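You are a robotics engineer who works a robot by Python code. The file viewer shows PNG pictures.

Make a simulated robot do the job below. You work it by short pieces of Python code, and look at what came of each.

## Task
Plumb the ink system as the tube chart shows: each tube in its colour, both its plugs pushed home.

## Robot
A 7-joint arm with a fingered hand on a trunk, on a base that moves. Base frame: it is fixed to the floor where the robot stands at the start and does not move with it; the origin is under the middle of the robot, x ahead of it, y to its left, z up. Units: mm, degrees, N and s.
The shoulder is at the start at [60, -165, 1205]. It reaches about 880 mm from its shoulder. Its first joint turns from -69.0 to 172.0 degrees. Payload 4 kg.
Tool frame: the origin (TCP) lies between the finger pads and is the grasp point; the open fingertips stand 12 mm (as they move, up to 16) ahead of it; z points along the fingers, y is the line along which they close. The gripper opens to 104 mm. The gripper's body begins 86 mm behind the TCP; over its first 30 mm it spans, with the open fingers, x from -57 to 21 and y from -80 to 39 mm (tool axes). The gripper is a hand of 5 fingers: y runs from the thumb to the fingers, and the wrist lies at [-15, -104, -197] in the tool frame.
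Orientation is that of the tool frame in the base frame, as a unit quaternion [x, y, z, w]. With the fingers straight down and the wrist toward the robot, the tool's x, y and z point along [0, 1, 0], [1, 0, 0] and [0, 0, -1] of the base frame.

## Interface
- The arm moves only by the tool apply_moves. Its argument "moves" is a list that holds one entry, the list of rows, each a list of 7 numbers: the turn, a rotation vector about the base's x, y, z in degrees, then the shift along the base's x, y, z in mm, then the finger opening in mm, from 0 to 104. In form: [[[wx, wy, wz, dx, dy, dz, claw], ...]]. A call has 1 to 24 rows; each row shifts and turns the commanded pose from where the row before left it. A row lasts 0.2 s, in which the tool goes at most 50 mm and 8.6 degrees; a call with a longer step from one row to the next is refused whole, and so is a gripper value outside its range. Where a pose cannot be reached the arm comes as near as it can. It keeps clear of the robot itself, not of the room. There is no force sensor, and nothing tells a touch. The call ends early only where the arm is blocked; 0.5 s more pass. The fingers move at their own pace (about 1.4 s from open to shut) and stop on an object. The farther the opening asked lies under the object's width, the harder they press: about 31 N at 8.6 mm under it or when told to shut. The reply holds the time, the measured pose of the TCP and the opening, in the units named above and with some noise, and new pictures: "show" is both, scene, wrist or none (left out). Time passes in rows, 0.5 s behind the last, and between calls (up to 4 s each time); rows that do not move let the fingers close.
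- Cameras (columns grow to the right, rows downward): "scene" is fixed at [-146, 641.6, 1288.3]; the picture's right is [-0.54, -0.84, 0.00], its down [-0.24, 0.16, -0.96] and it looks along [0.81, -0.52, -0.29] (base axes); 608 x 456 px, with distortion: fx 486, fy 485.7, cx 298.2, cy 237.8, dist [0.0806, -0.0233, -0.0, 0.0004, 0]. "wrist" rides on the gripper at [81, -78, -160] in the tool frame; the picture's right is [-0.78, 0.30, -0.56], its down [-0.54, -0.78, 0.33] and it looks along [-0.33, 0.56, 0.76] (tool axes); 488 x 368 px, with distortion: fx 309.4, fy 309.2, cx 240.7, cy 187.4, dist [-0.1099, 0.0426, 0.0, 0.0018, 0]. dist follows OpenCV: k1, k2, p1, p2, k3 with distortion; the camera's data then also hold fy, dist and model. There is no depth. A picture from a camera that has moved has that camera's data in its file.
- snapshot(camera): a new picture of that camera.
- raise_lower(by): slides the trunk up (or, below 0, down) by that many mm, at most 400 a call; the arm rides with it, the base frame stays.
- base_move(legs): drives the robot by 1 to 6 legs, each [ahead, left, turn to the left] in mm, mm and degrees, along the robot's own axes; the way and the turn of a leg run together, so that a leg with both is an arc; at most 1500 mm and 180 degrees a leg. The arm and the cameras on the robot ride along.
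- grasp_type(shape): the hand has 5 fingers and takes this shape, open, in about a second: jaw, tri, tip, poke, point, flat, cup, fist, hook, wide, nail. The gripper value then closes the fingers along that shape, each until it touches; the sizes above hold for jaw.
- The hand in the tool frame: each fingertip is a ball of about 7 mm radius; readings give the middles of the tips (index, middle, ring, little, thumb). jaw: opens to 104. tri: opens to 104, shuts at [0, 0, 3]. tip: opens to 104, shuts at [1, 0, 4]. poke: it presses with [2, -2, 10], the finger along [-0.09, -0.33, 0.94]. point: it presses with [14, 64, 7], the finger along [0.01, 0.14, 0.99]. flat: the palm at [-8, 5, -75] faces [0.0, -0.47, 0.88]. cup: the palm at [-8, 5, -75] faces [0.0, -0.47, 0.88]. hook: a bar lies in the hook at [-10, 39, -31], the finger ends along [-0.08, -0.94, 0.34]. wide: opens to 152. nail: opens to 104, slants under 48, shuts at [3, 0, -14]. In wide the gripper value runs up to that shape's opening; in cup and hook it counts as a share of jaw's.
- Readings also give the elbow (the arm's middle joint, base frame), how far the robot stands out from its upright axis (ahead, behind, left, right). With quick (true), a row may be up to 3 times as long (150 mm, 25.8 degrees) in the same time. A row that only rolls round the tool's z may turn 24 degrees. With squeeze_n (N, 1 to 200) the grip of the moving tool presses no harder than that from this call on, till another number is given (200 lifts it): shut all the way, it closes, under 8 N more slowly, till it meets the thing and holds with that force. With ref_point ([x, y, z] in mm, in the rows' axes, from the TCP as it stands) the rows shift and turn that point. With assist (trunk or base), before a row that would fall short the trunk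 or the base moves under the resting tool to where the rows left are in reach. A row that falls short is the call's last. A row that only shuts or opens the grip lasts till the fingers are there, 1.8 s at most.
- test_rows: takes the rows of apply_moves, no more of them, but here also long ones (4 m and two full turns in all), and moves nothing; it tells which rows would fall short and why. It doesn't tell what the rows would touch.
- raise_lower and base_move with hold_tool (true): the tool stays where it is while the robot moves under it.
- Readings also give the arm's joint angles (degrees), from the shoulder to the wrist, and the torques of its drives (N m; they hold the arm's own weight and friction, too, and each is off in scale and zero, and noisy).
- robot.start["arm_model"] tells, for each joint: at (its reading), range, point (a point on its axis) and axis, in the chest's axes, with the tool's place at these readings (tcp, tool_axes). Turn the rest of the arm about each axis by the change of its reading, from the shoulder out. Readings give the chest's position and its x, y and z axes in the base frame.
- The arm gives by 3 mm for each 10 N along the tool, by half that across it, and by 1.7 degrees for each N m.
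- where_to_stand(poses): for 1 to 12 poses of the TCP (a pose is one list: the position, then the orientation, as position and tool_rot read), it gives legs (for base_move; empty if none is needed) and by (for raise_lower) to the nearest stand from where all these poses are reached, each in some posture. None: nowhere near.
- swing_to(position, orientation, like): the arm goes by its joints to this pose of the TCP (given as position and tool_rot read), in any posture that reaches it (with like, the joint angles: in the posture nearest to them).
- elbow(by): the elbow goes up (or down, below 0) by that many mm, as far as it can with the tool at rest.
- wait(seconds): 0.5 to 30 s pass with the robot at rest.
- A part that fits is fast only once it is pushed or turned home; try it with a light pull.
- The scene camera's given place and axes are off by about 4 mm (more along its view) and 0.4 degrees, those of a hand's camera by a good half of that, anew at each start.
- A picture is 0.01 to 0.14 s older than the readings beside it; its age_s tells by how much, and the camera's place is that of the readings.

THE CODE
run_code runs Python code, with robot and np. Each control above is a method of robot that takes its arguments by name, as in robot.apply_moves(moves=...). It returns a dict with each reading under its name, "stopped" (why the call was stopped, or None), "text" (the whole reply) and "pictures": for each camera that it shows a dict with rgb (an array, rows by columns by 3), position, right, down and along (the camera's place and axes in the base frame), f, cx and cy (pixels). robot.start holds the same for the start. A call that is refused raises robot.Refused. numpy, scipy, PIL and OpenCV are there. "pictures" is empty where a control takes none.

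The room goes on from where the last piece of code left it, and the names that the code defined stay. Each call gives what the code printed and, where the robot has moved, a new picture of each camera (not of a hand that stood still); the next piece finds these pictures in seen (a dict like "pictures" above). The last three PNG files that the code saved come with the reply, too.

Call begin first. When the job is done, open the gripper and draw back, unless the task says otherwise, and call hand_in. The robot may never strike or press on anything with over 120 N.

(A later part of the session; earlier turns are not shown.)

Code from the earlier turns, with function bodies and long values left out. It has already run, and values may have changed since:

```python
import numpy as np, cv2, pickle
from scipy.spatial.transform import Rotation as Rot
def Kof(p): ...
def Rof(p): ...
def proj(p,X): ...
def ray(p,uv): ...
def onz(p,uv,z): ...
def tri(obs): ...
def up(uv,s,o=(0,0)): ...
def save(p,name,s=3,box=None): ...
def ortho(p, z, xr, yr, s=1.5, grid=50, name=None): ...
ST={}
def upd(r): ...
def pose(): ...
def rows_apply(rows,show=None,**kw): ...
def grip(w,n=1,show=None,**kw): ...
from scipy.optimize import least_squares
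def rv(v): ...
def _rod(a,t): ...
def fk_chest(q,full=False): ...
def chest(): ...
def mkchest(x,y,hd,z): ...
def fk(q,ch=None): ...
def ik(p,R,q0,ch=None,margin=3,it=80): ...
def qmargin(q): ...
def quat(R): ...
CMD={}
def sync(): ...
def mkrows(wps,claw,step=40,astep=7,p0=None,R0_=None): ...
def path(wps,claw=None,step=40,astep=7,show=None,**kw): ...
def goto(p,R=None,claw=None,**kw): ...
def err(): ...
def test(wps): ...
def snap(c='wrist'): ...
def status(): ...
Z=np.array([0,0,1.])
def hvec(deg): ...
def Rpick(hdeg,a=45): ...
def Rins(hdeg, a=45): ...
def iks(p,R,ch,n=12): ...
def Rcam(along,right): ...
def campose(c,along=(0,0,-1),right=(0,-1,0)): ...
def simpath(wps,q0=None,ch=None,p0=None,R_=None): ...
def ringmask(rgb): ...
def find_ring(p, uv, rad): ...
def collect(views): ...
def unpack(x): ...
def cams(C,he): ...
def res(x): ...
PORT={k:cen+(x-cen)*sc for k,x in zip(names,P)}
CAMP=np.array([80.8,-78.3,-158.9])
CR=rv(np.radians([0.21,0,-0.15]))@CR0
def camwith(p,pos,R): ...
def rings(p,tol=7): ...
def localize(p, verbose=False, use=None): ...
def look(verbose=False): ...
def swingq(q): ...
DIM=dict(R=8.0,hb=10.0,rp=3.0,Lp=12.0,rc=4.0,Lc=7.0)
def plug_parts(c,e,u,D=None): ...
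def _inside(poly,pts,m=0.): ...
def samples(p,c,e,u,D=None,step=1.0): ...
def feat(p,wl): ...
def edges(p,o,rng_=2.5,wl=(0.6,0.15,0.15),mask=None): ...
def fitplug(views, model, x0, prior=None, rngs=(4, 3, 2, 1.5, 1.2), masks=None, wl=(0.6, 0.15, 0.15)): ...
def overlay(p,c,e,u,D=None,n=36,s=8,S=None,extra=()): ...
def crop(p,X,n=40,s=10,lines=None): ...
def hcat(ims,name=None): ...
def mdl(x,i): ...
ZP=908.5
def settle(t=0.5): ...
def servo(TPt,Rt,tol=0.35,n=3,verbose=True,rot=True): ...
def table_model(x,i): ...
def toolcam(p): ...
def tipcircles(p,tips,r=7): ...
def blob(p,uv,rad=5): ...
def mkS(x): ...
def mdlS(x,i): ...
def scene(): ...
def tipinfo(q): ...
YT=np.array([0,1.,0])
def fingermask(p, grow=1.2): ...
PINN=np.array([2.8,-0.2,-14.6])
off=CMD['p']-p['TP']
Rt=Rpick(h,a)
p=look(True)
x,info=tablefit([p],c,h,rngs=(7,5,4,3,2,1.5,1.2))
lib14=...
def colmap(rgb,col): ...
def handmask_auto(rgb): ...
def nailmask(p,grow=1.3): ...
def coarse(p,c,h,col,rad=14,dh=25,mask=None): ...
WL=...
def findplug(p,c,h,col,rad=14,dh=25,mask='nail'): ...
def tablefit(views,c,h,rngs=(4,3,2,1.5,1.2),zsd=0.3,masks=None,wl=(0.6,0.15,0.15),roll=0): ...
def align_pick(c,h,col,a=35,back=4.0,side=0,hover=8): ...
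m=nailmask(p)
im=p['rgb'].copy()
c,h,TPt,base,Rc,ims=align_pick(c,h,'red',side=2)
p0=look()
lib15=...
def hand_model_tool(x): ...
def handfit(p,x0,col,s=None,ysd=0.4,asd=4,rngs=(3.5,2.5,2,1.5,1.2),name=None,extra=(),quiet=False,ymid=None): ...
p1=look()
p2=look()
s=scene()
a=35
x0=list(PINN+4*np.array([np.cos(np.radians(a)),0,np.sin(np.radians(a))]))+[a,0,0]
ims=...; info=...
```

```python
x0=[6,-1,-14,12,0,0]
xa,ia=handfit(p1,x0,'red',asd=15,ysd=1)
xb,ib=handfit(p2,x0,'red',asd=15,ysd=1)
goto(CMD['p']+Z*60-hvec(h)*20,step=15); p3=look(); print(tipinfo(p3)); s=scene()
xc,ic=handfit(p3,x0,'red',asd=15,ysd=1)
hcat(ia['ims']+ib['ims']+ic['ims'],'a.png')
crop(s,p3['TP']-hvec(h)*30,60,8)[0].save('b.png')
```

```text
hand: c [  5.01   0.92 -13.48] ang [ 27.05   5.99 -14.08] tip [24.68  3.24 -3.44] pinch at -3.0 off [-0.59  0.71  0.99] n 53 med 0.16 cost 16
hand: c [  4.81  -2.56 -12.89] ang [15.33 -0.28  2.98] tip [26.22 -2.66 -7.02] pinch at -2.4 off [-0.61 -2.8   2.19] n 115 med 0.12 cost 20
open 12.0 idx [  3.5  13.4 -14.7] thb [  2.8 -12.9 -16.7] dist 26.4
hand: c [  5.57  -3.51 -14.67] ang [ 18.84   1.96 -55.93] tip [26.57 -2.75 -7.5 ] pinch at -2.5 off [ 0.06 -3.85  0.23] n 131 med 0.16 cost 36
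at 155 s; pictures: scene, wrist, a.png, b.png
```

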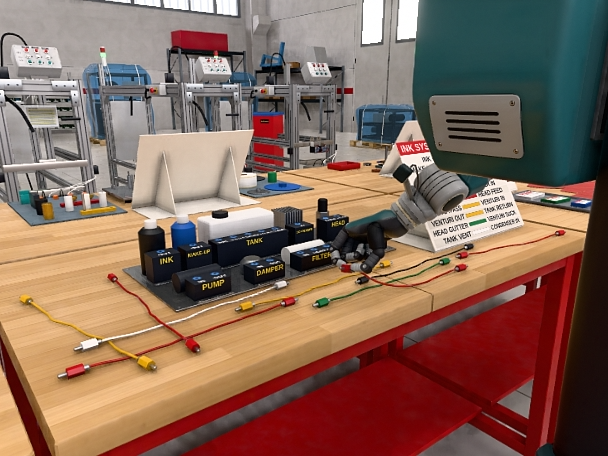

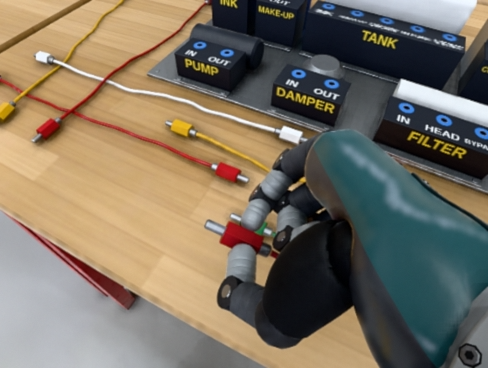

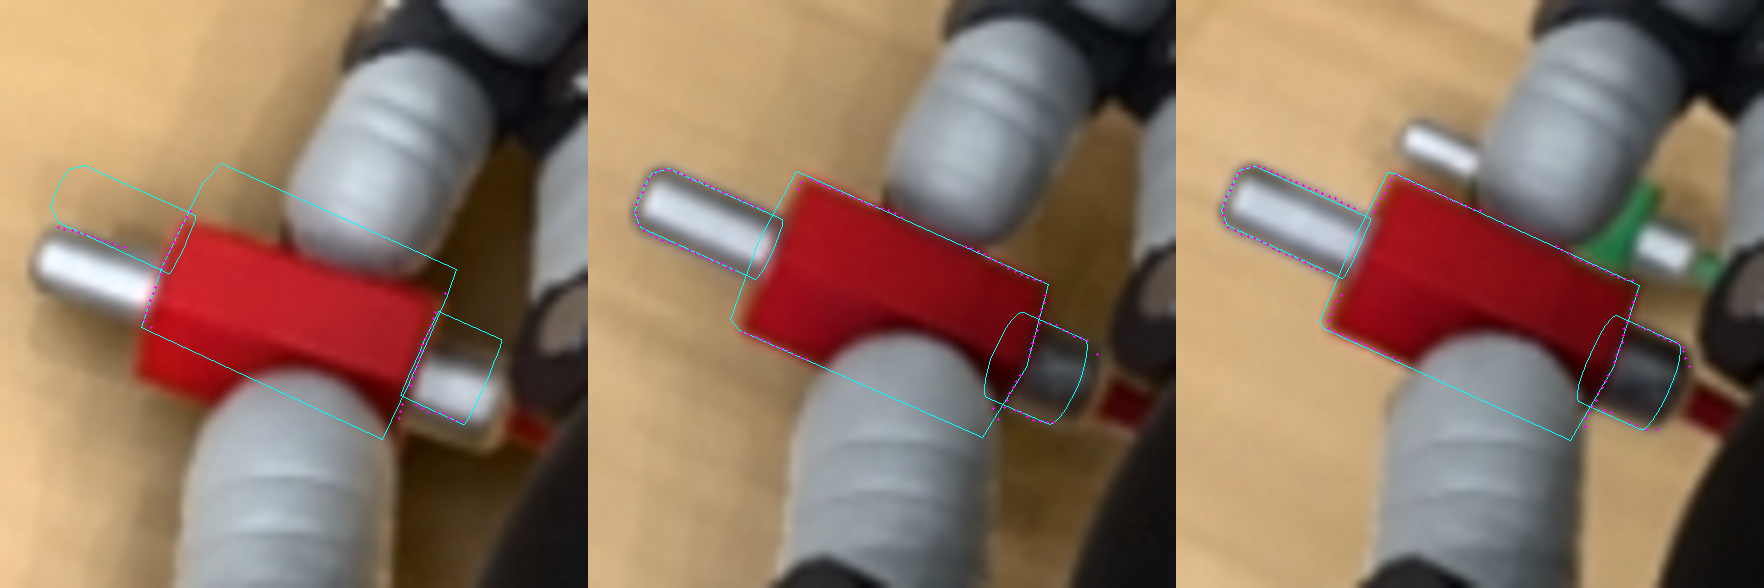

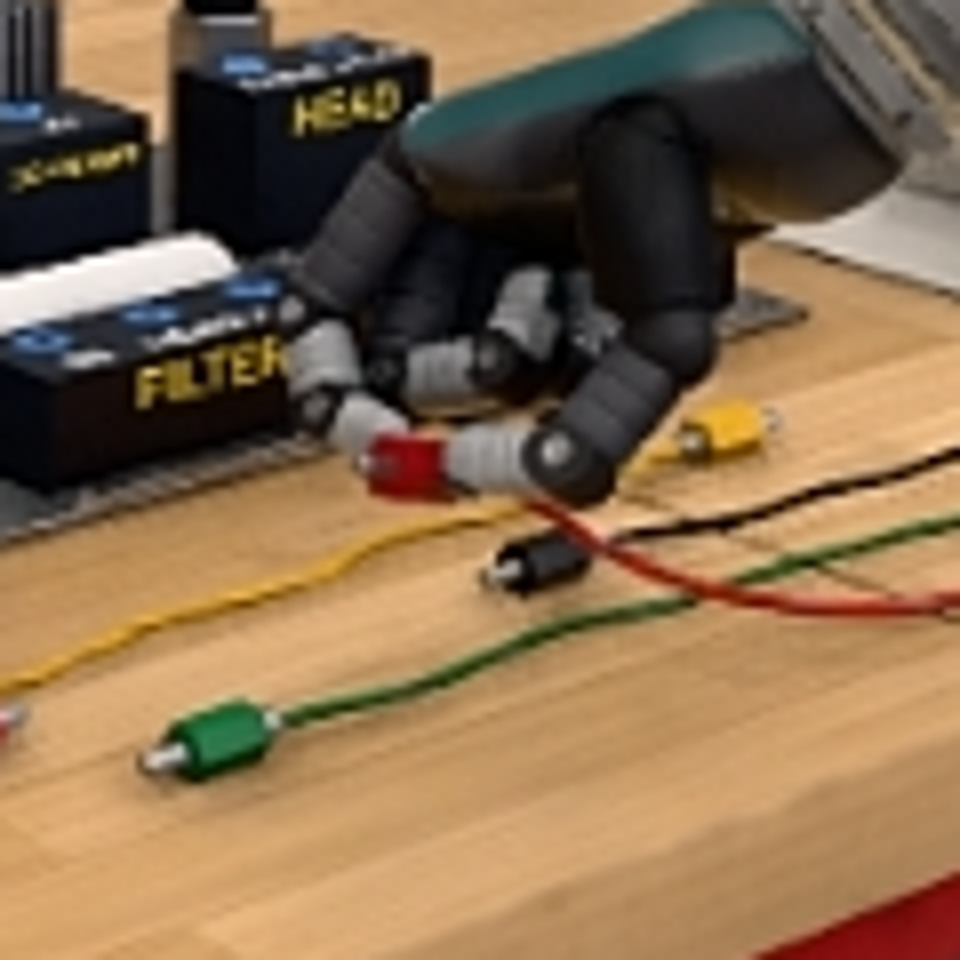

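```python
wp=[(np.array([510,160,1150.]),Rpick(100,20)),(np.array([520,230,1320.]),Rpick(100,20))]
print(simpath(wp),test(wp))
wp2=wp+[(np.array([560,330,1320.]),Rpick(70,15)),(np.array([560,330,1320.]),Rins(130,15)),(np.array([560,330,1320.]),Rins(170,15))]
for k in range(3,6): print(simpath(wp2[:k]))
print(test(wp2))
```

```text
(False, array([111.,  29., -79., 129.,  79., -79., 102.]), 3) every row is in reach
fingertips at the last pose, as now bent (base frame): [[533.0, 230.0, 1334.0], [522.0, 202.0, 1371.0], [524.0, 183.0, 1372.0], [525.0, 171.0, 1373.0], [508.0, 225.0, 1336.0]]
(False, array([118.,  -1., -87., 102.,  80., -97., 128.]), 3)
(False, array([ 122.,  -20.,  -99.,  101.,   55., -112.,   43.]), 3)
(False, array([ 121.,   -4., -101.,  125.,   32.,  -87.,   36.]), 3)
would fall short: row 4 (row 4: joint 2, 6 at its end (1 is at the shoulder); short by 2.0 mm and 13.0 degrees; another posture of the arm reaches the last pose; with assist the robot looks for a place from which the rows are in reach)
fingertips at the last pose, as now bent (base frame): [[548.0, 345.0, 1321.0], [507.0, 336.0, 1344.0], [504.0, 336.0, 1362.0], [502.0, 335.0, 1374.0], [542.0, 320.0, 1321.0]]
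at 155 s; pictures: scene, wrist
```

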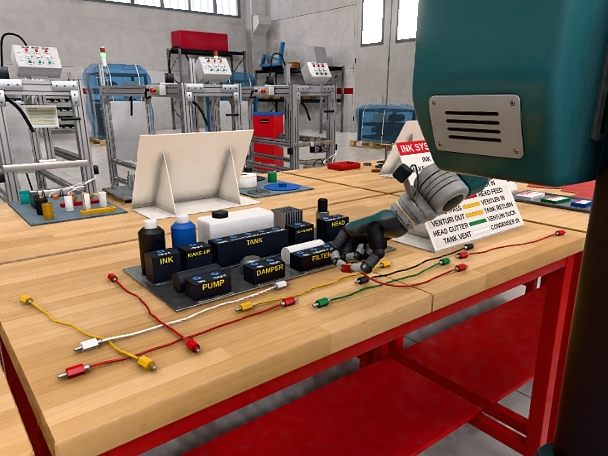

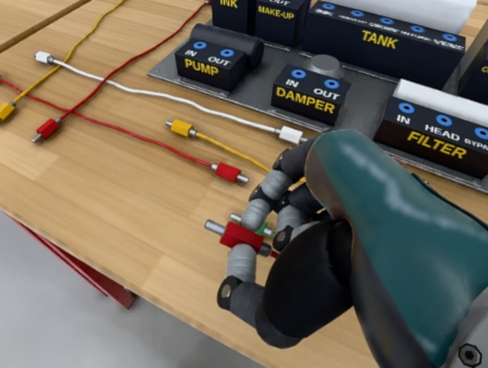

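```python
def ins_pose(port,h,a=15,up_=0,back=3):
    R=Rins(h,a);return PORT[port]+Z*(DIM['hb']+back+up_)-R@PINN,R
for chp in [(140,126,1355),(140,126,1250),(180,250,1300),(180,0,1300)]:
  ch=mkchest(chp[0],chp[1],0,chp[2]);print(chp)
  for k in ['p_in','f_head','v_out','ink_out','t_draw','cond','h_gut']:
    q,ok=ik(*ins_pose(k,160),[60,30,-85,90,10,-50,0],ch);_,_,pts=fk(q,ch);print('  ',k,ok,q.round(),'elbow',pts[3].round(),'wrist',pts[5].round())
wp=[(np.array([540,170,1120.]),Rpick(120,35)),(np.array([620,230,1250.]),Rins(160,55)),(np.array([620,260,1320.]),Rins(160,15))]
for k in range(1,4): print(simpath(wp[:k]))
print(test(wp))
```

```text
(140, 126, 1355)
   p_in True [ 45.  -1. -91.  69. -38. -57.  19.] elbow [ 437.  -10. 1114.] wrist [ 520.  285. 1021.]
   f_head True [ 37.  41. -77.  93. -49. -36.  27.] elbow [ 363. -246. 1143.] wrist [ 546.  -14. 1021.]
   v_out True [  6.  34. -11.  82. -77.  14.  28.] elbow [ 248. -225. 1076.] wrist [ 564. -213. 1021.]
   ink_out False [ 56. -20. -90.  25. -40. -33.  34.] elbow [ 456.   97. 1180.] wrist [ 654.  311. 1046.]
   t_draw True [ 49.  17. -75.  63. -40. -28.  20.] elbow [ 452. -116. 1143.] wrist [ 674.   93. 1045.]
   cond True [ 41.  29. -56.  64. -47.  -9.  18.] elbow [ 406. -186. 1131.] wrist [ 688.  -59. 1045.]
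   h_gut True [ 38.  32. -38.  52. -38.  13.   1.] elbow [ 392. -208. 1133.] wrist [ 700. -196. 1045.]
(140, 126, 1250)
   p_in True [ 54.   2. -90.  86. -24. -67.   8.] elbow [ 475.  -31. 1052.] wrist [ 520.  285. 1021.]
   f_head True [ 49.  48. -81. 108. -27. -42.  14.] elbow [ 382. -279. 1096.] wrist [ 546.  -14. 1021.]
   v_out True [ 29.  65. -53.  97. -48. -10.  35.] elbow [ 286. -339. 1118.] wrist [ 564. -213. 1021.]
   ink_out True [ 63. -10. -85.  52. -18. -44.  10.] elbow [ 494.   41. 1103.] wrist [ 655.  312. 1045.]
   t_draw True [ 60.  23. -80.  79. -16. -37.   6.] elbow [ 478. -155. 1096.] wrist [ 674.   93. 1045.]
   cond True [ 57.  40. -74.  80. -16. -20.   6.] elbow [ 431. -241. 1108.] wrist [ 688.  -59. 1045.]
   h_gut True [ 54.  48. -67.  69. -12.  -1.   1.] elbow [ 399. -278. 1117.] wrist [ 700. -196. 1045.]
(180, 250, 1300)
   p_in True [ 45.  23. -90. 103. -34. -64.  11.] elbow [ 467.  -26. 1075.] wrist [ 520.  285. 1021.]
   f_head True [ 32.  63. -70. 106. -53. -29.  37.] elbow [ 334. -209. 1160.] wrist [ 546.  -14. 1021.]
   v_out True [ -1.  43.   6.  82. -66.  28.  25.] elbow [ 252. -148. 1053.] wrist [ 564. -213. 1021.]
   ink_out True [ 55.  13. -84.  78. -26. -47.  11.] elbow [ 513.   31. 1108.] wrist [ 655.  312. 1045.]
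   t_draw True [ 49.  40. -74.  87. -29. -28.  15.] elbow [ 448. -118. 1127.] wrist [ 674.   93. 1045.]
   cond True [ 38.  49. -54.  78. -35.  -4.  15.] elbow [ 393. -159. 1123.] wrist [ 688.  -59. 1045.]
   h_gut True [ 39.  50. -44.  57. -23.  20.   1.] elbow [ 392. -165. 1131.] wrist [ 700. -196. 1045.]
(180, 0, 1300)
   p_in False [ 45. -20. -90.  58. -35. -62.  12.] elbow [ 460.  -29. 1081.] wrist [ 520.  281. 1021.]
   f_head True [ 46.  30. -87. 103. -34. -57.  13.] elbow [ 457. -314. 1088.] wrist [ 546.  -14. 1021.]
   v_out True [ 38.  56. -75. 105. -45. -33.  27.] elbow [ 367. -435. 1141.] wrist [ 564. -213. 1021.]
   ink_out False [  65.  -20. -106.   42.  -12.  -47.   24.] elbow [ 518.  -30. 1162.] wrist [ 651.  236. 1040.]
   t_draw True [ 56.   6. -84.  69. -26. -45.  12.] elbow [ 521. -181. 1113.] wrist [ 674.   93. 1045.]
   cond True [ 53.  27. -79.  81. -26. -35.  12.] elbow [ 490. -301. 1118.] wrist [ 688.  -59. 1045.]
   h_gut True [ 48.  41. -69.  81. -30. -19.  14.] elbow [ 444. -371. 1126.] wrist [ 700. -196. 1045.]
(True, array([  96.,   50., -113.,  128.,   61.,  -26.,   75.]), 13)
(True, array([ 127.,   18., -114.,  121.,   61.,  -49.,   40.]), 13)
(True, array([ 136.,   -1., -116.,  126.,   38.,  -77.,   50.]), 13)
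every row is in reach
fingertips at the last pose, as now bent (base frame): [[611.0, 277.0, 1321.0], [569.0, 275.0, 1344.0], [566.0, 275.0, 1362.0], [564.0, 275.0, 1374.0], [601.0, 253.0, 1321.0]]
at 155 s; pictures: scene, wrist
```

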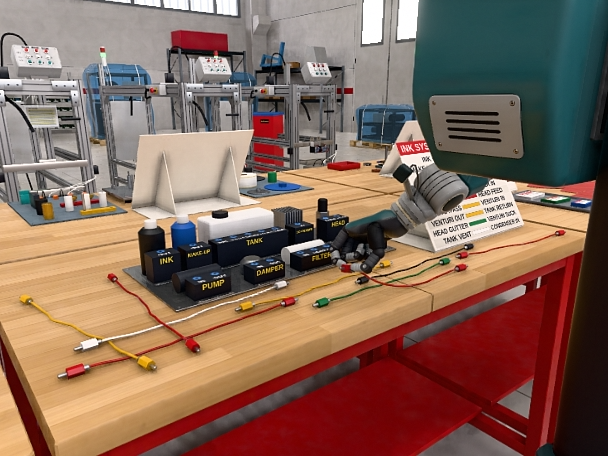

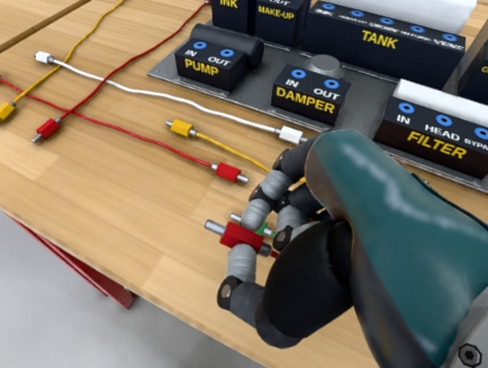

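```python
CAL=[]
for P_,R_ in [([540,170,1100],Rpick(75,15)),([540,170,1100],Rpick(110,35)),([580,200,1170],Rins(140,70)),([600,200,1170],Rins(160,15)),([600,200,1170],Rins(195,15))]:
    print(simpath([(np.array(P_,float),R_)]))
    goto(P_,R_,step=25,astep=5); settle(1.0); p=look(); s=scene(); CAL.append((p,s)); print(tipinfo(p),p['nr'],ST['joint angles'])
hcat([crop(s,p['TP']+p['TR']@PINN,30,6)[0] for p,s in CAL],'a.png')
hcat([crop(p,(243,238),45,4)[0] for p,s in CAL],'b.png')
hcat([save(CAL[3][1],'t.png',3,(220,40,480,320)),save(CAL[4][1],'t.png',3,(220,40,480,320))],'c.png')
```

```text
(True, array([  70.,   28.,  -87.,  135.,   33., -104.,  118.]), 6)
open 10.7 idx [  3.   12.  -14.1] thb [  2.8 -11.7 -14.5] dist 23.7 14 [69.9, 27.1, -87.0, 135.8, 32.9, -104.8, 118.6]
(True, array([ 68.,  52., -87., 132.,  46., -44.,  82.]), 6)
open 10.7 idx [  3.   12.  -14.1] thb [  2.8 -11.7 -14.5] dist 23.7 9 [67.6, 52.1, -87.4, 131.9, 44.6, -43.8, 83.1]
(True, array([ 97.,  25., -96., 127.,  52., -76.,  52.]), 12)
open 10.7 idx [  3.   12.  -14.1] thb [  2.8 -11.7 -14.5] dist 23.7 7 [98.1, 24.7, -95.0, 126.8, 53.6, -76.5, 52.0]
(True, array([ 103.,    6., -125.,  133.,    6.,  -99.,   46.]), 10)
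open 10.7 idx [  3.   12.  -14.1] thb [  2.8 -11.7 -14.5] dist 23.7 7 [98.4, 9.5, -120.6, 133.5, 3.6, -99.8, 39.3]
(True, array([ 109.,   32., -135.,  136.,  -30.,  -51.,   45.]), 6)
open 10.7 idx [  3.4  12.6 -13.6] thb [  2.8 -11.7 -14.5] dist 24.3 3 [100.5, 37.8, -125.6, 136.5, -24.6, -45.9, 33.5]
at 172 s; pictures: scene, wrist, b.png, t.png, c.png
```

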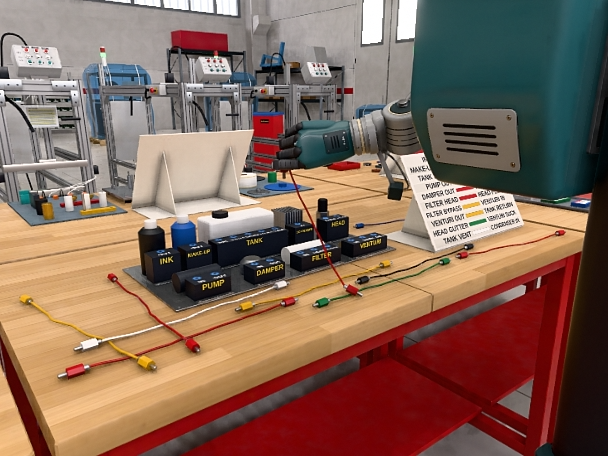

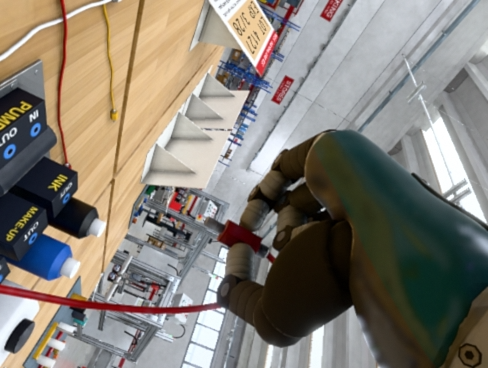

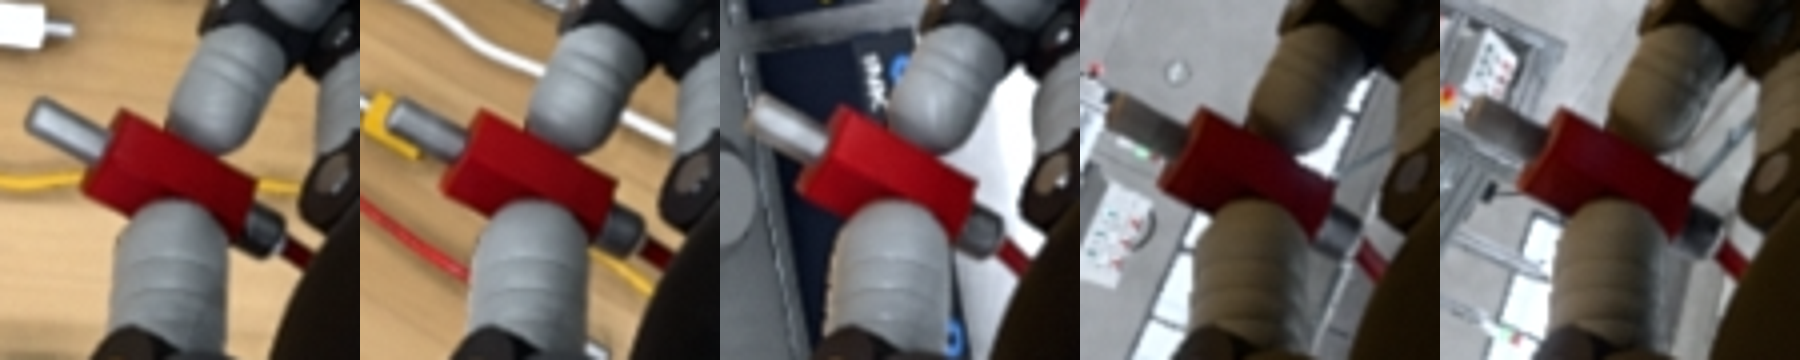

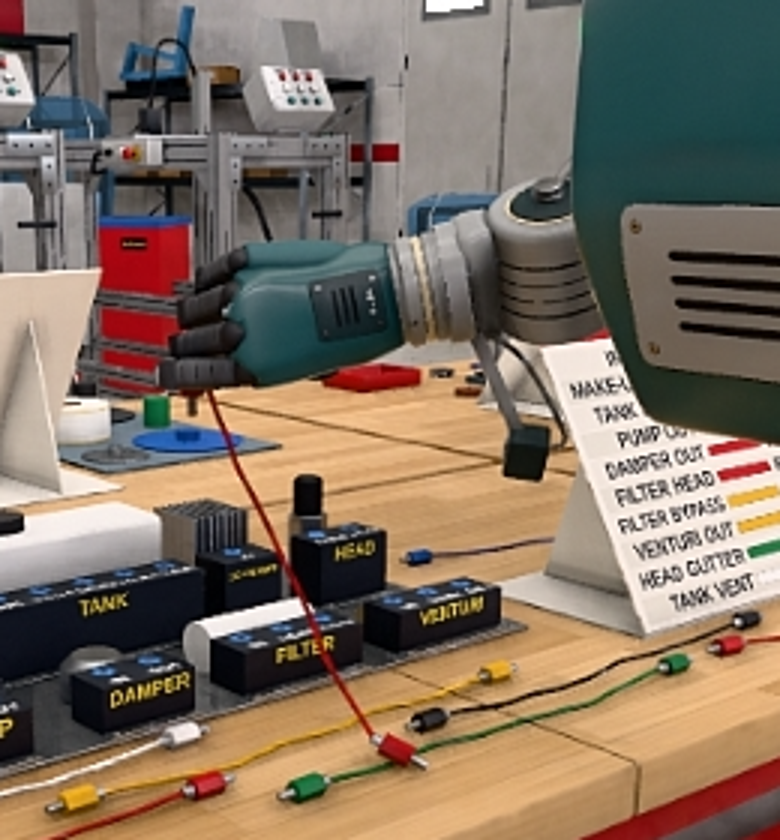

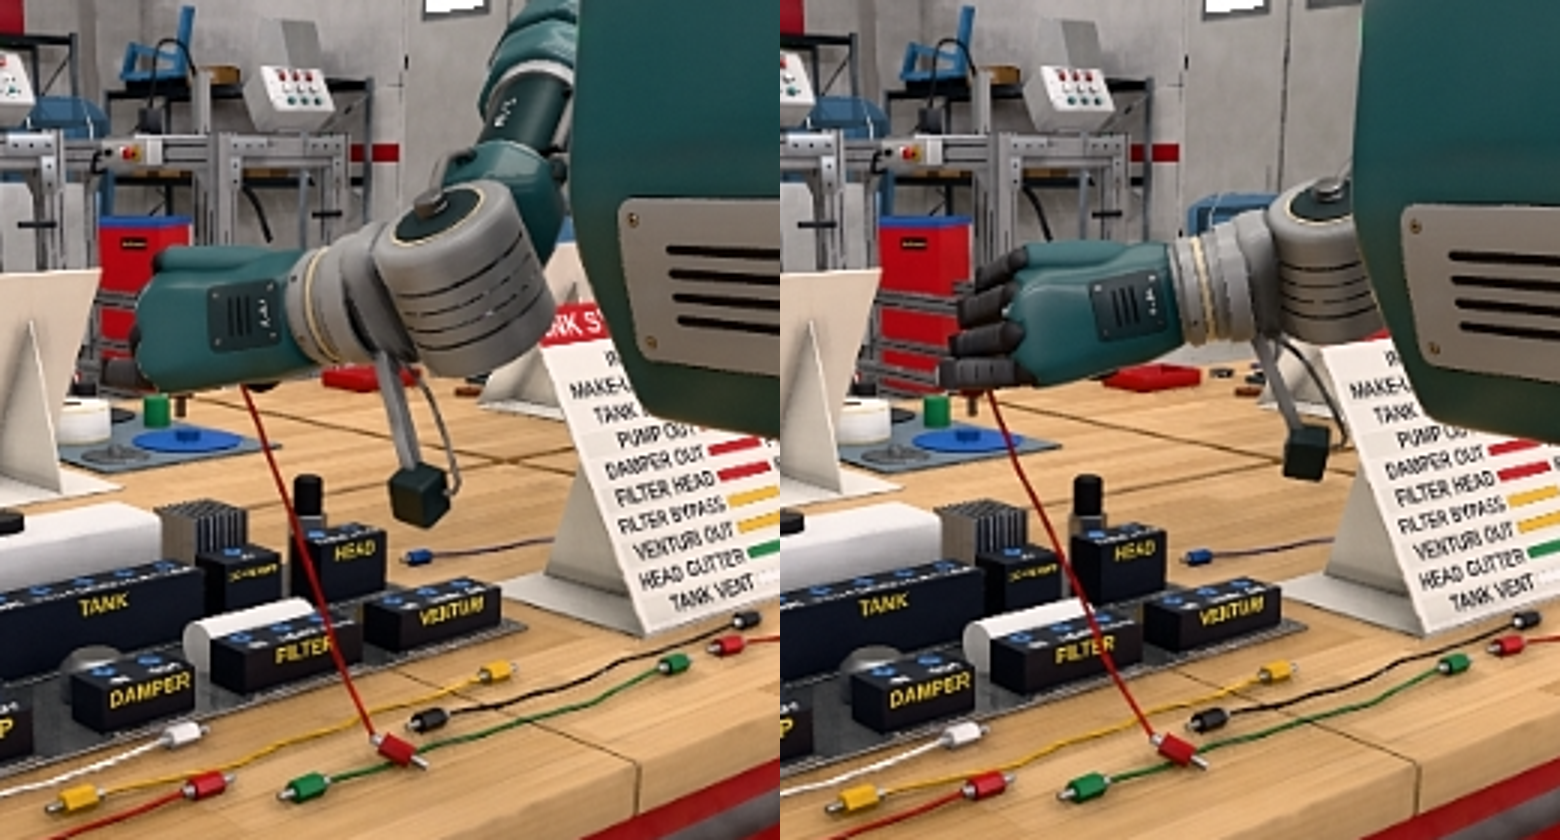

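```python
ims=[]
for roll in (0,20,40):
    xa,ia=handfit(CAL[0][0],[6,-1.5,-12,3,0,roll],'red',asd=15,ysd=1.5); ims+=ia['ims']
hcat(ims,'a.png')
o=[]
for p,s in CAL:
    c_,e_,u_=hand_model_tool(xa); o.append(overlay(s,p['TP']+p['TR']@c_,p['TR']@e_,p['TR']@u_,n=22,s=8))
hcat(o,'b.png')
```

```text
hand: c [  6.31  -3.69 -14.7 ] ang [16.55  4.57  4.84] tip [27.53 -1.92 -8.4 ] pinch at -2.8 off [ 0.7  -4.07 -1.21] n 115 med 0.11 cost 26
hand: c [  6.    -3.31 -14.06] ang [16.06  4.29 -0.25] tip [27.27 -1.65 -7.93] pinch at -2.8 off [ 0.44 -3.67 -0.52] n 118 med 0.17 cost 35
hand: c [  6.31  -3.69 -14.7 ] ang [16.54  4.57 64.84] tip [27.53 -1.92 -8.4 ] pinch at -2.8 off [ 0.7  -4.07 -1.21] n 115 med 0.11 cost 26
at 172 s; pictures: a.png, b.png
```

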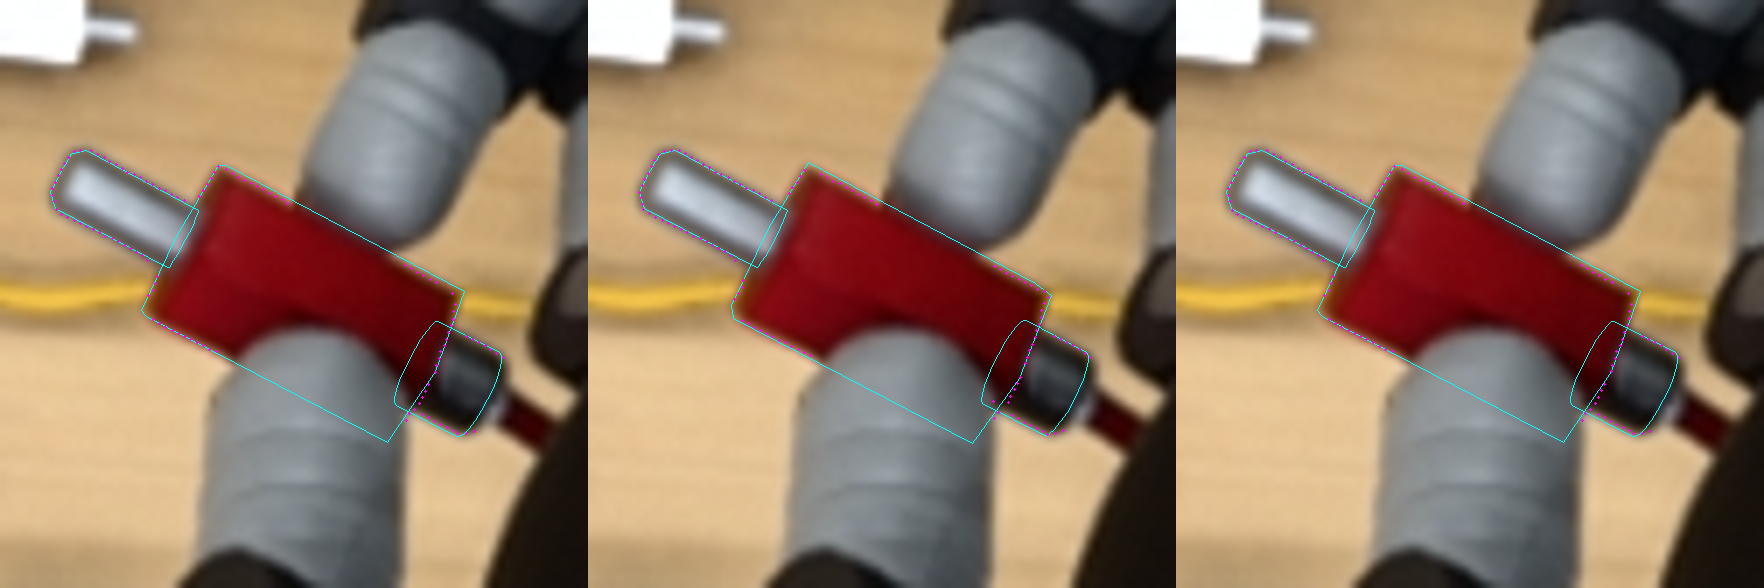

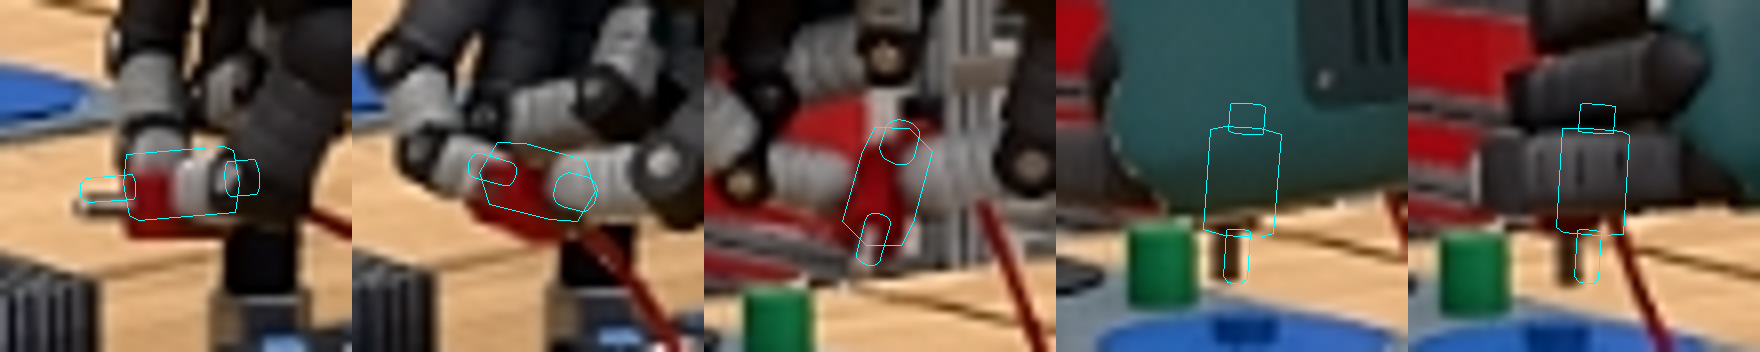

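```python
def tcam(p,s):  # scene camera expressed in the tool frame
    return camwith(s,p['TR'].T@(s['position']-p['TP']),Rof(s)@p['TR'])
obs=[]
for i,uv in [(0,(75,207)),(2,(164,268)),(3,(170,283)),(4,(160,286))]:
    p,s=CAL[i];c_,e_,u_=hand_model_tool(xa);u0=proj(s,p['TP']+p['TR']@c_)[0]
    obs.append((tcam(p,s),up(uv,8,(int(u0[0])-22,int(u0[1])-22))))
t0=toolcam(CAL[0][0]);uvw=proj(t0,ia['tip'])[0]
f=lambda X:np.r_[(proj(t0,X)[0]-uvw)*3,np.concatenate([proj(c_,X)[0]-u for c_,u in obs])]
so=least_squares(f,ia['tip']);print(so.x,so.fun)
k=np.linalg.norm(so.x-CAMP)/np.linalg.norm(ia['tip']-CAMP);print('scale',k,'centre',CAMP+(ia['c']-CAMP)*k)
```

```text
[26.48 -0.39 -5.33] [-0.2  -0.02  0.66 -0.39 -0.79  0.2  -0.15 -0.56  0.34 -0.73]
scale 1.0202678617154102 centre [  4.8   -2.18 -11.78]
at 172 s; pictures: none, as the robot has not moved
```

```python
for k in DIM: DIM[k]*=1.02
print(DIM)
def pick_pose(c,h,a=20,up_=0): 
    R=Rpick(h,a);return np.array([c[0],c[1],ZP+up_])-R@PINN,R
for c in ([505,200],[600,0],[620,400]):
  for sgn in (1,-1):
    q=np.array([40,50,-80,110,40,-40,70.]);out=[]
    for h in range(110,110+sgn*200,sgn*10):
        q,ok=ik(*pick_pose(c,h),q)
        if h%30==0: out.append('%d %s %s'%(h,ok,q.round()))
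    print(c);print('\n'.join(out))
```

```text
{'R': 7.9559999999999995, 'hb': 11.118, 'rp': 2.703, 'Lp': 11.526000000000002, 'rc': 3.927, 'Lc': 5.814}
[505, 200]
120 True [ 40.  38. -86. 115.  20. -47.  66.]
150 True [  64.   34. -108.  105.   63.  -25.   24.]
180 True [  69.   27. -109.   92.  111.  -38.  -38.]
210 True [  68.   16. -106.   79.  118.  -62.  -65.]
240 True [  69.    5. -108.   68.  117.  -80.  -86.]
270 True [  70.   -5. -113.   63.  111.  -92. -105.]
300 True [  72.  -11. -119.   67.  102.  -97. -122.]
[505, 200]
90 True [ 25.  30. -77. 119.  -4. -71.  91.]
60 True [ 16.  18. -73. 115. -20. -94. 108.]
30 True [  12.    4.  -68.  105.  -30. -112.  123.]
0 True [  -3.  -18.  -46.   91.  -57. -112.  127.]
-30 False [  -3.  -20.  -37.   87.  -53. -112.  151.]
-60 False [  -2.  -20.  -27.   87.  -42. -112.  169.]
[600, 0]
120 True [ 58.  59. -98. 102.  72. -19.  21.]
150 True [ 59.  53. -93.  88. 117. -40. -44.]
180 True [ 62.  43. -91.  74. 121. -65. -69.]
210 True [ 65.  32. -94.  62. 117. -83. -90.]
240 True [  68.   23. -100.   58.  109.  -95. -109.]
270 True [  70.   18. -106.   63.   99. -100. -126.]
300 True [  73.   17. -113.   75.   87. -100. -140.]
[600, 0]
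90 True [ 31.  58. -70. 112.  20. -40.  80.]
60 True [ 22.  49. -61. 117.   2. -69. 106.]
30 True [ 19.  35. -57. 113.  -6. -95. 123.]
0 True [  11.   13.  -39.  103.  -25. -111.  125.]
-30 True [  10.  -15.  -13.   90.  -54. -112.  127.]
-60 False [  19.  -20.    2.   75.  -55. -112.  150.]
[620, 400]
120 True [ 51.   0. -85.  73.  33. -44.  59.]
150 True [ 59.  -3. -91.  58.  84. -37.  -1.]
180 False [ 61. -20. -89.  21. 114. -61. -58.]
210 False [ 61. -20. -81.  23. 102. -77. -76.]
240 False [ 62. -20. -85.  27.  98. -89. -93.]
270 False [  61.  -20.  -80.   32.   80. -101. -111.]
300 False [  58.  -20.  -83.   38.   67. -111. -131.]
[620, 400]
90 True [ 41.  -5. -80.  75.   5. -65.  91.]
60 True [ 37. -16. -76.  65.  -9. -84. 113.]
30 False [  41.  -20.  -78.   58.   -4. -102.  140.]
0 False [  50.  -20.  -86.   57.   23. -108.  169.]
-30 False [  39.  -20.  -60.   55.    6. -112.  169.]
-60 False [  34.  -20.  -37.   55.   -2. -112.  169.]
at 172 s; pictures: none, as the robot has not moved
```

```python
wp=[(np.array([590,150,1230.]),Rins(180,30)),(np.array([570,170,1290.]),Rins(180,40)),(np.array([540,230,1290.]),Rins(180,50))]
for k in range(1,4): print(simpath(wp[:k]))
print(test(wp))
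```

```text
(False, array([ 127.,   37., -127.,  141.,   16.,  -45.,   37.]), 3)
(False, array([ 148.,   33., -128.,  140.,   44.,  -31.,   37.]), 3)
(False, array([ 152.,   20., -123.,  134.,   61.,  -25.,   39.]), 3)
every row is in reach
fingertips at the last pose, as now bent (base frame): [[529.0, 242.0, 1298.0], [511.0, 227.0, 1340.0], [519.0, 226.0, 1355.0], [524.0, 225.0, 1367.0], [529.0, 218.0, 1299.0]]
at 172 s; pictures: scene, wrist
```

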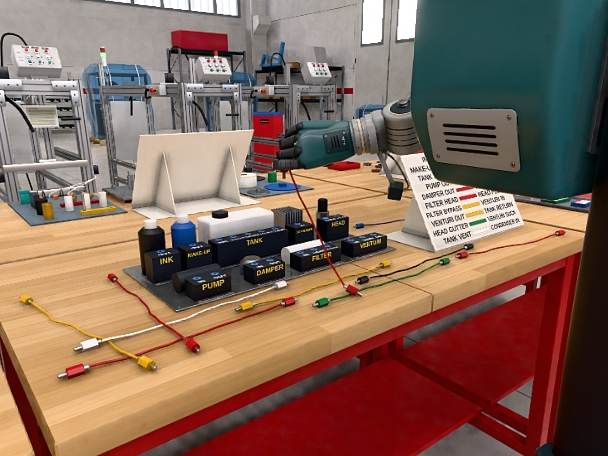

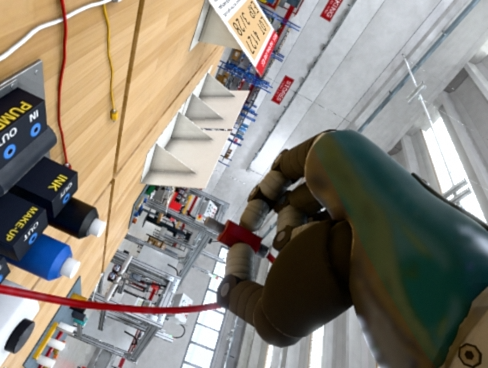

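```python
path(wp[:2],step=15,astep=4); settle(1); s1=scene(); status()
path(wp[2:],step=10,astep=3); settle(3); s2=scene(); status()
p=look(); print(tipinfo(p))
hcat([save(s1,'t.png',2.5,(200,20,480,360)),save(s2,'t.png',2.5,(200,20,480,360))],'a.png')
crop(p,(243,238),45,4)[0].save('b.png')
```

```text
pos [568.4, 169.4, 1289.2] err [-1.6 -0.6 -0.8] [0.11 0.2  0.3 ] q [140.8, 35.7, -121.7, 140.4, 46.2, -36.1, 31.0] open 10.7 base [137.0, 129.1, 0.3] chest [141.2, 124.6, 1350.0]
pos [540.0, 229.3, 1290.1] err [ 0.  -0.7  0.1] [0.47 0.23 0.05] q [143.3, 23.5, -117.2, 134.2, 61.8, -32.3, 34.4] open 10.7 base [137.0, 129.1, 0.3] chest [141.2, 126.8, 1350.6]
open 10.7 idx [  3.4  12.6 -13.6] thb [  2.8 -11.7 -14.5] dist 24.3
at 181 s; pictures: scene, wrist, t.png, a.png, b.png
```

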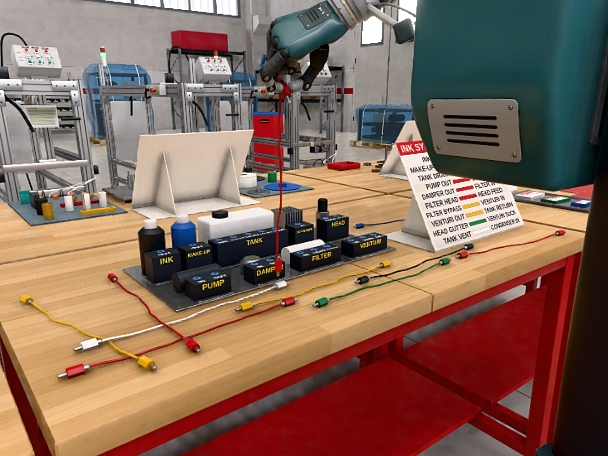

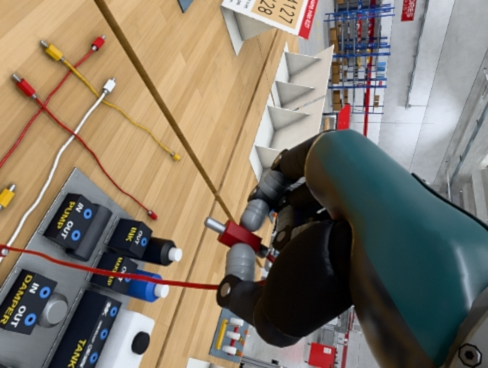

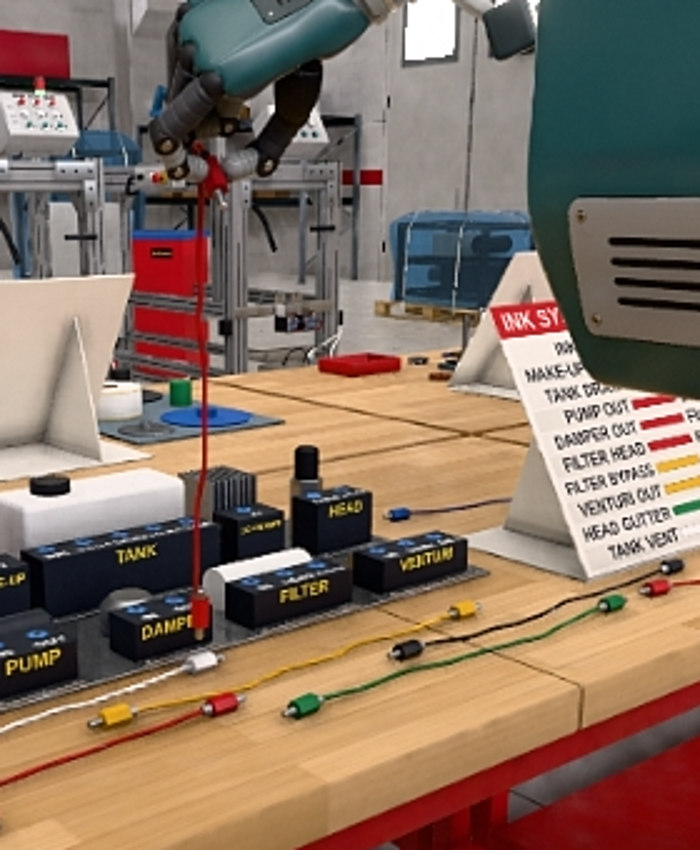

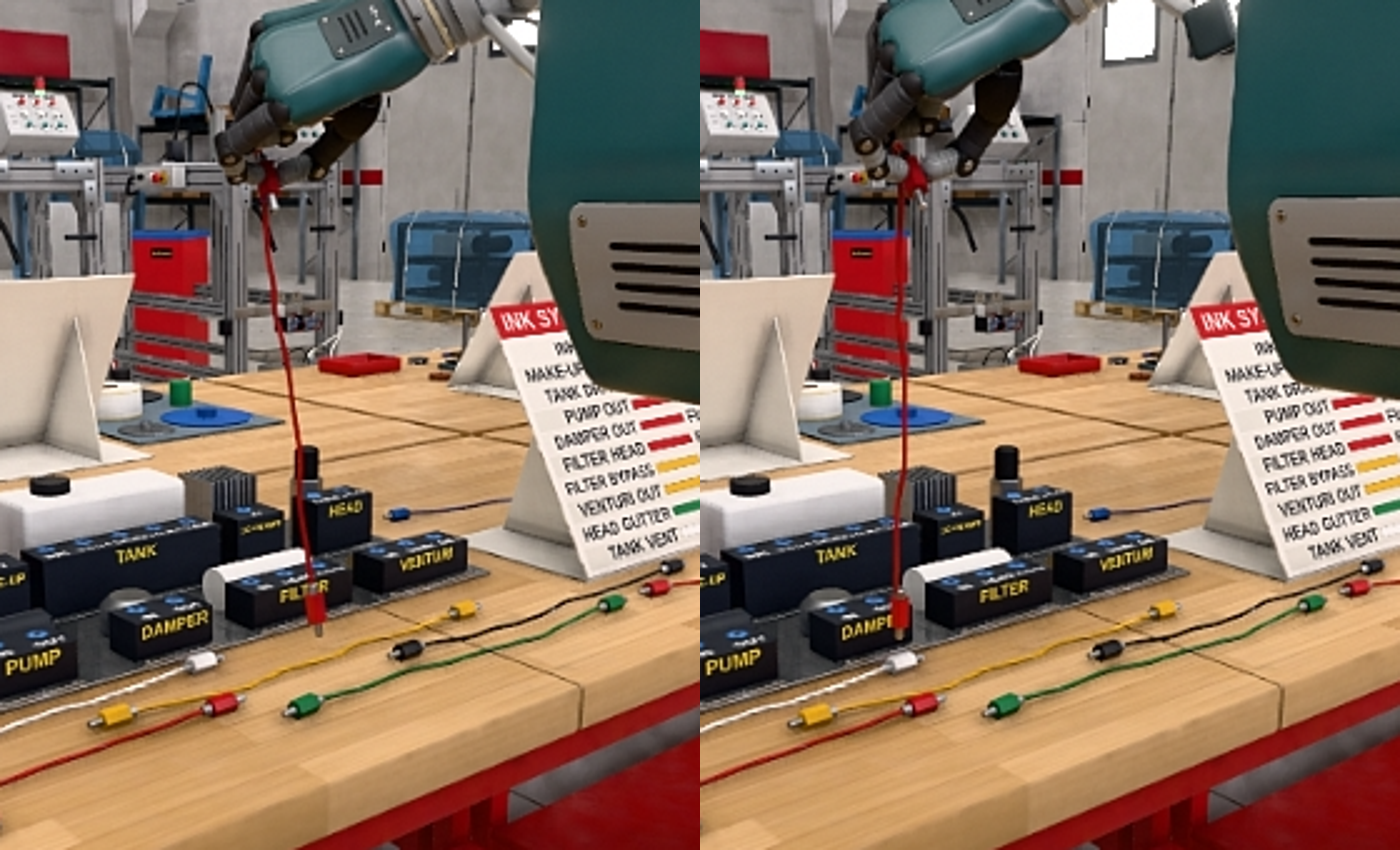

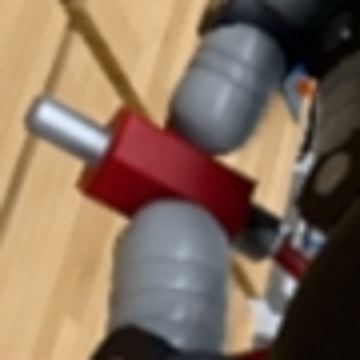

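```python
s=scene(); uv=up((902-700,638),2.5,(200,20)); d_=ray(s,uv)[0]
hx=p['TP']+p['TR']@(PINN+[-25,0,20]); print('hang approx',hx)
t=np.linalg.lstsq(d_[:2,None],(hx-s['position'])[:2],rcond=None)[0][0]; print(s['position']+t*d_)
wp=[(np.array([478,220,1275.]),Rins(180,60)),(np.array([485,222,1225.]),Rins(180,60)),(np.array([560,255,1170.]),Rins(175,50)),(np.array([660,300,1080.]),Rins(160,25)),ins_pose('p_in',155,16,70)]
for k in range(1,6): print(simpath(wp[:k]))
print(test(wp))
```

```text
hang approx [ 559.71  229.86 1299.85]
[557.55 226.21 977.9 ]
(True, array([ 147.,   25., -116.,  139.,   75.,  -29.,   33.]), 5)
(False, array([ 136.,   23., -117.,  141.,   55.,  -34.,   45.]), 3)
(False, array([ 120.,   13., -120.,  131.,   33.,  -49.,   53.]), 3)
(False, array([ 101.,  -10., -131.,  105.,   16.,  -77.,   59.]), 3)
(False, array([  89.,  -19., -139.,   80.,   13.,  -75.,   57.]), 3)
every row is in reach
fingertips at the last pose, as now bent (base frame): [[723.0, 336.0, 1025.0], [682.0, 339.0, 1050.0], [680.0, 338.0, 1067.0], [677.0, 338.0, 1080.0], [712.0, 314.0, 1026.0]]
at 185 s; pictures: scene, wrist
```

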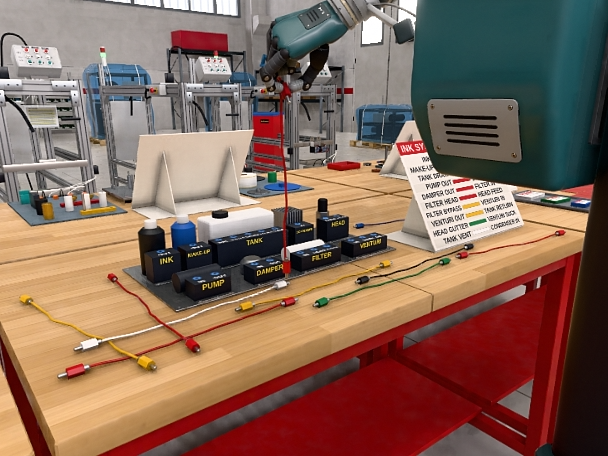

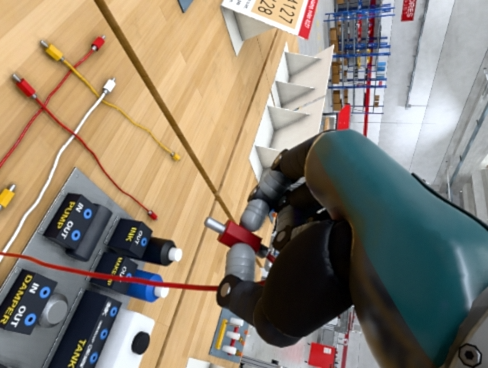

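```python
wp[0]=(np.array([484,220,1275.]),Rins(180,60))
path(wp[:1],step=6,astep=2); settle(2); path([(np.array([486,222,1215.]),Rins(180,60))],step=8); s1=scene(); status()
path(wp[2:4],step=12,astep=3); s2=scene(); status()
hcat([save(s1,'t.png',2.5,(160,20,460,360)),save(s2,'t.png',2.5,(160,20,460,360))],'a.png')
```

```text
pos [486.2, 221.6, 1214.2] err [ 0.2 -0.4 -0.8] [ 0.36  0.2  -0.02] q [132.3, 22.9, -116.0, 141.5, 52.7, -37.5, 45.7] open 9.9 base [137.0, 129.1, 0.3] chest [142.0, 125.6, 1350.6]
pos [657.9, 300.5, 1080.2] err [-2.1  0.5  0.2] [0.2  0.   0.19] q [86.9, 0.1, -116.4, 106.8, 6.7, -82.1, 38.7] open 9.9 base [137.0, 129.1, 0.3] chest [142.4, 127.3, 1340.7]
at 200 s; pictures: scene, wrist, t.png, a.png
```

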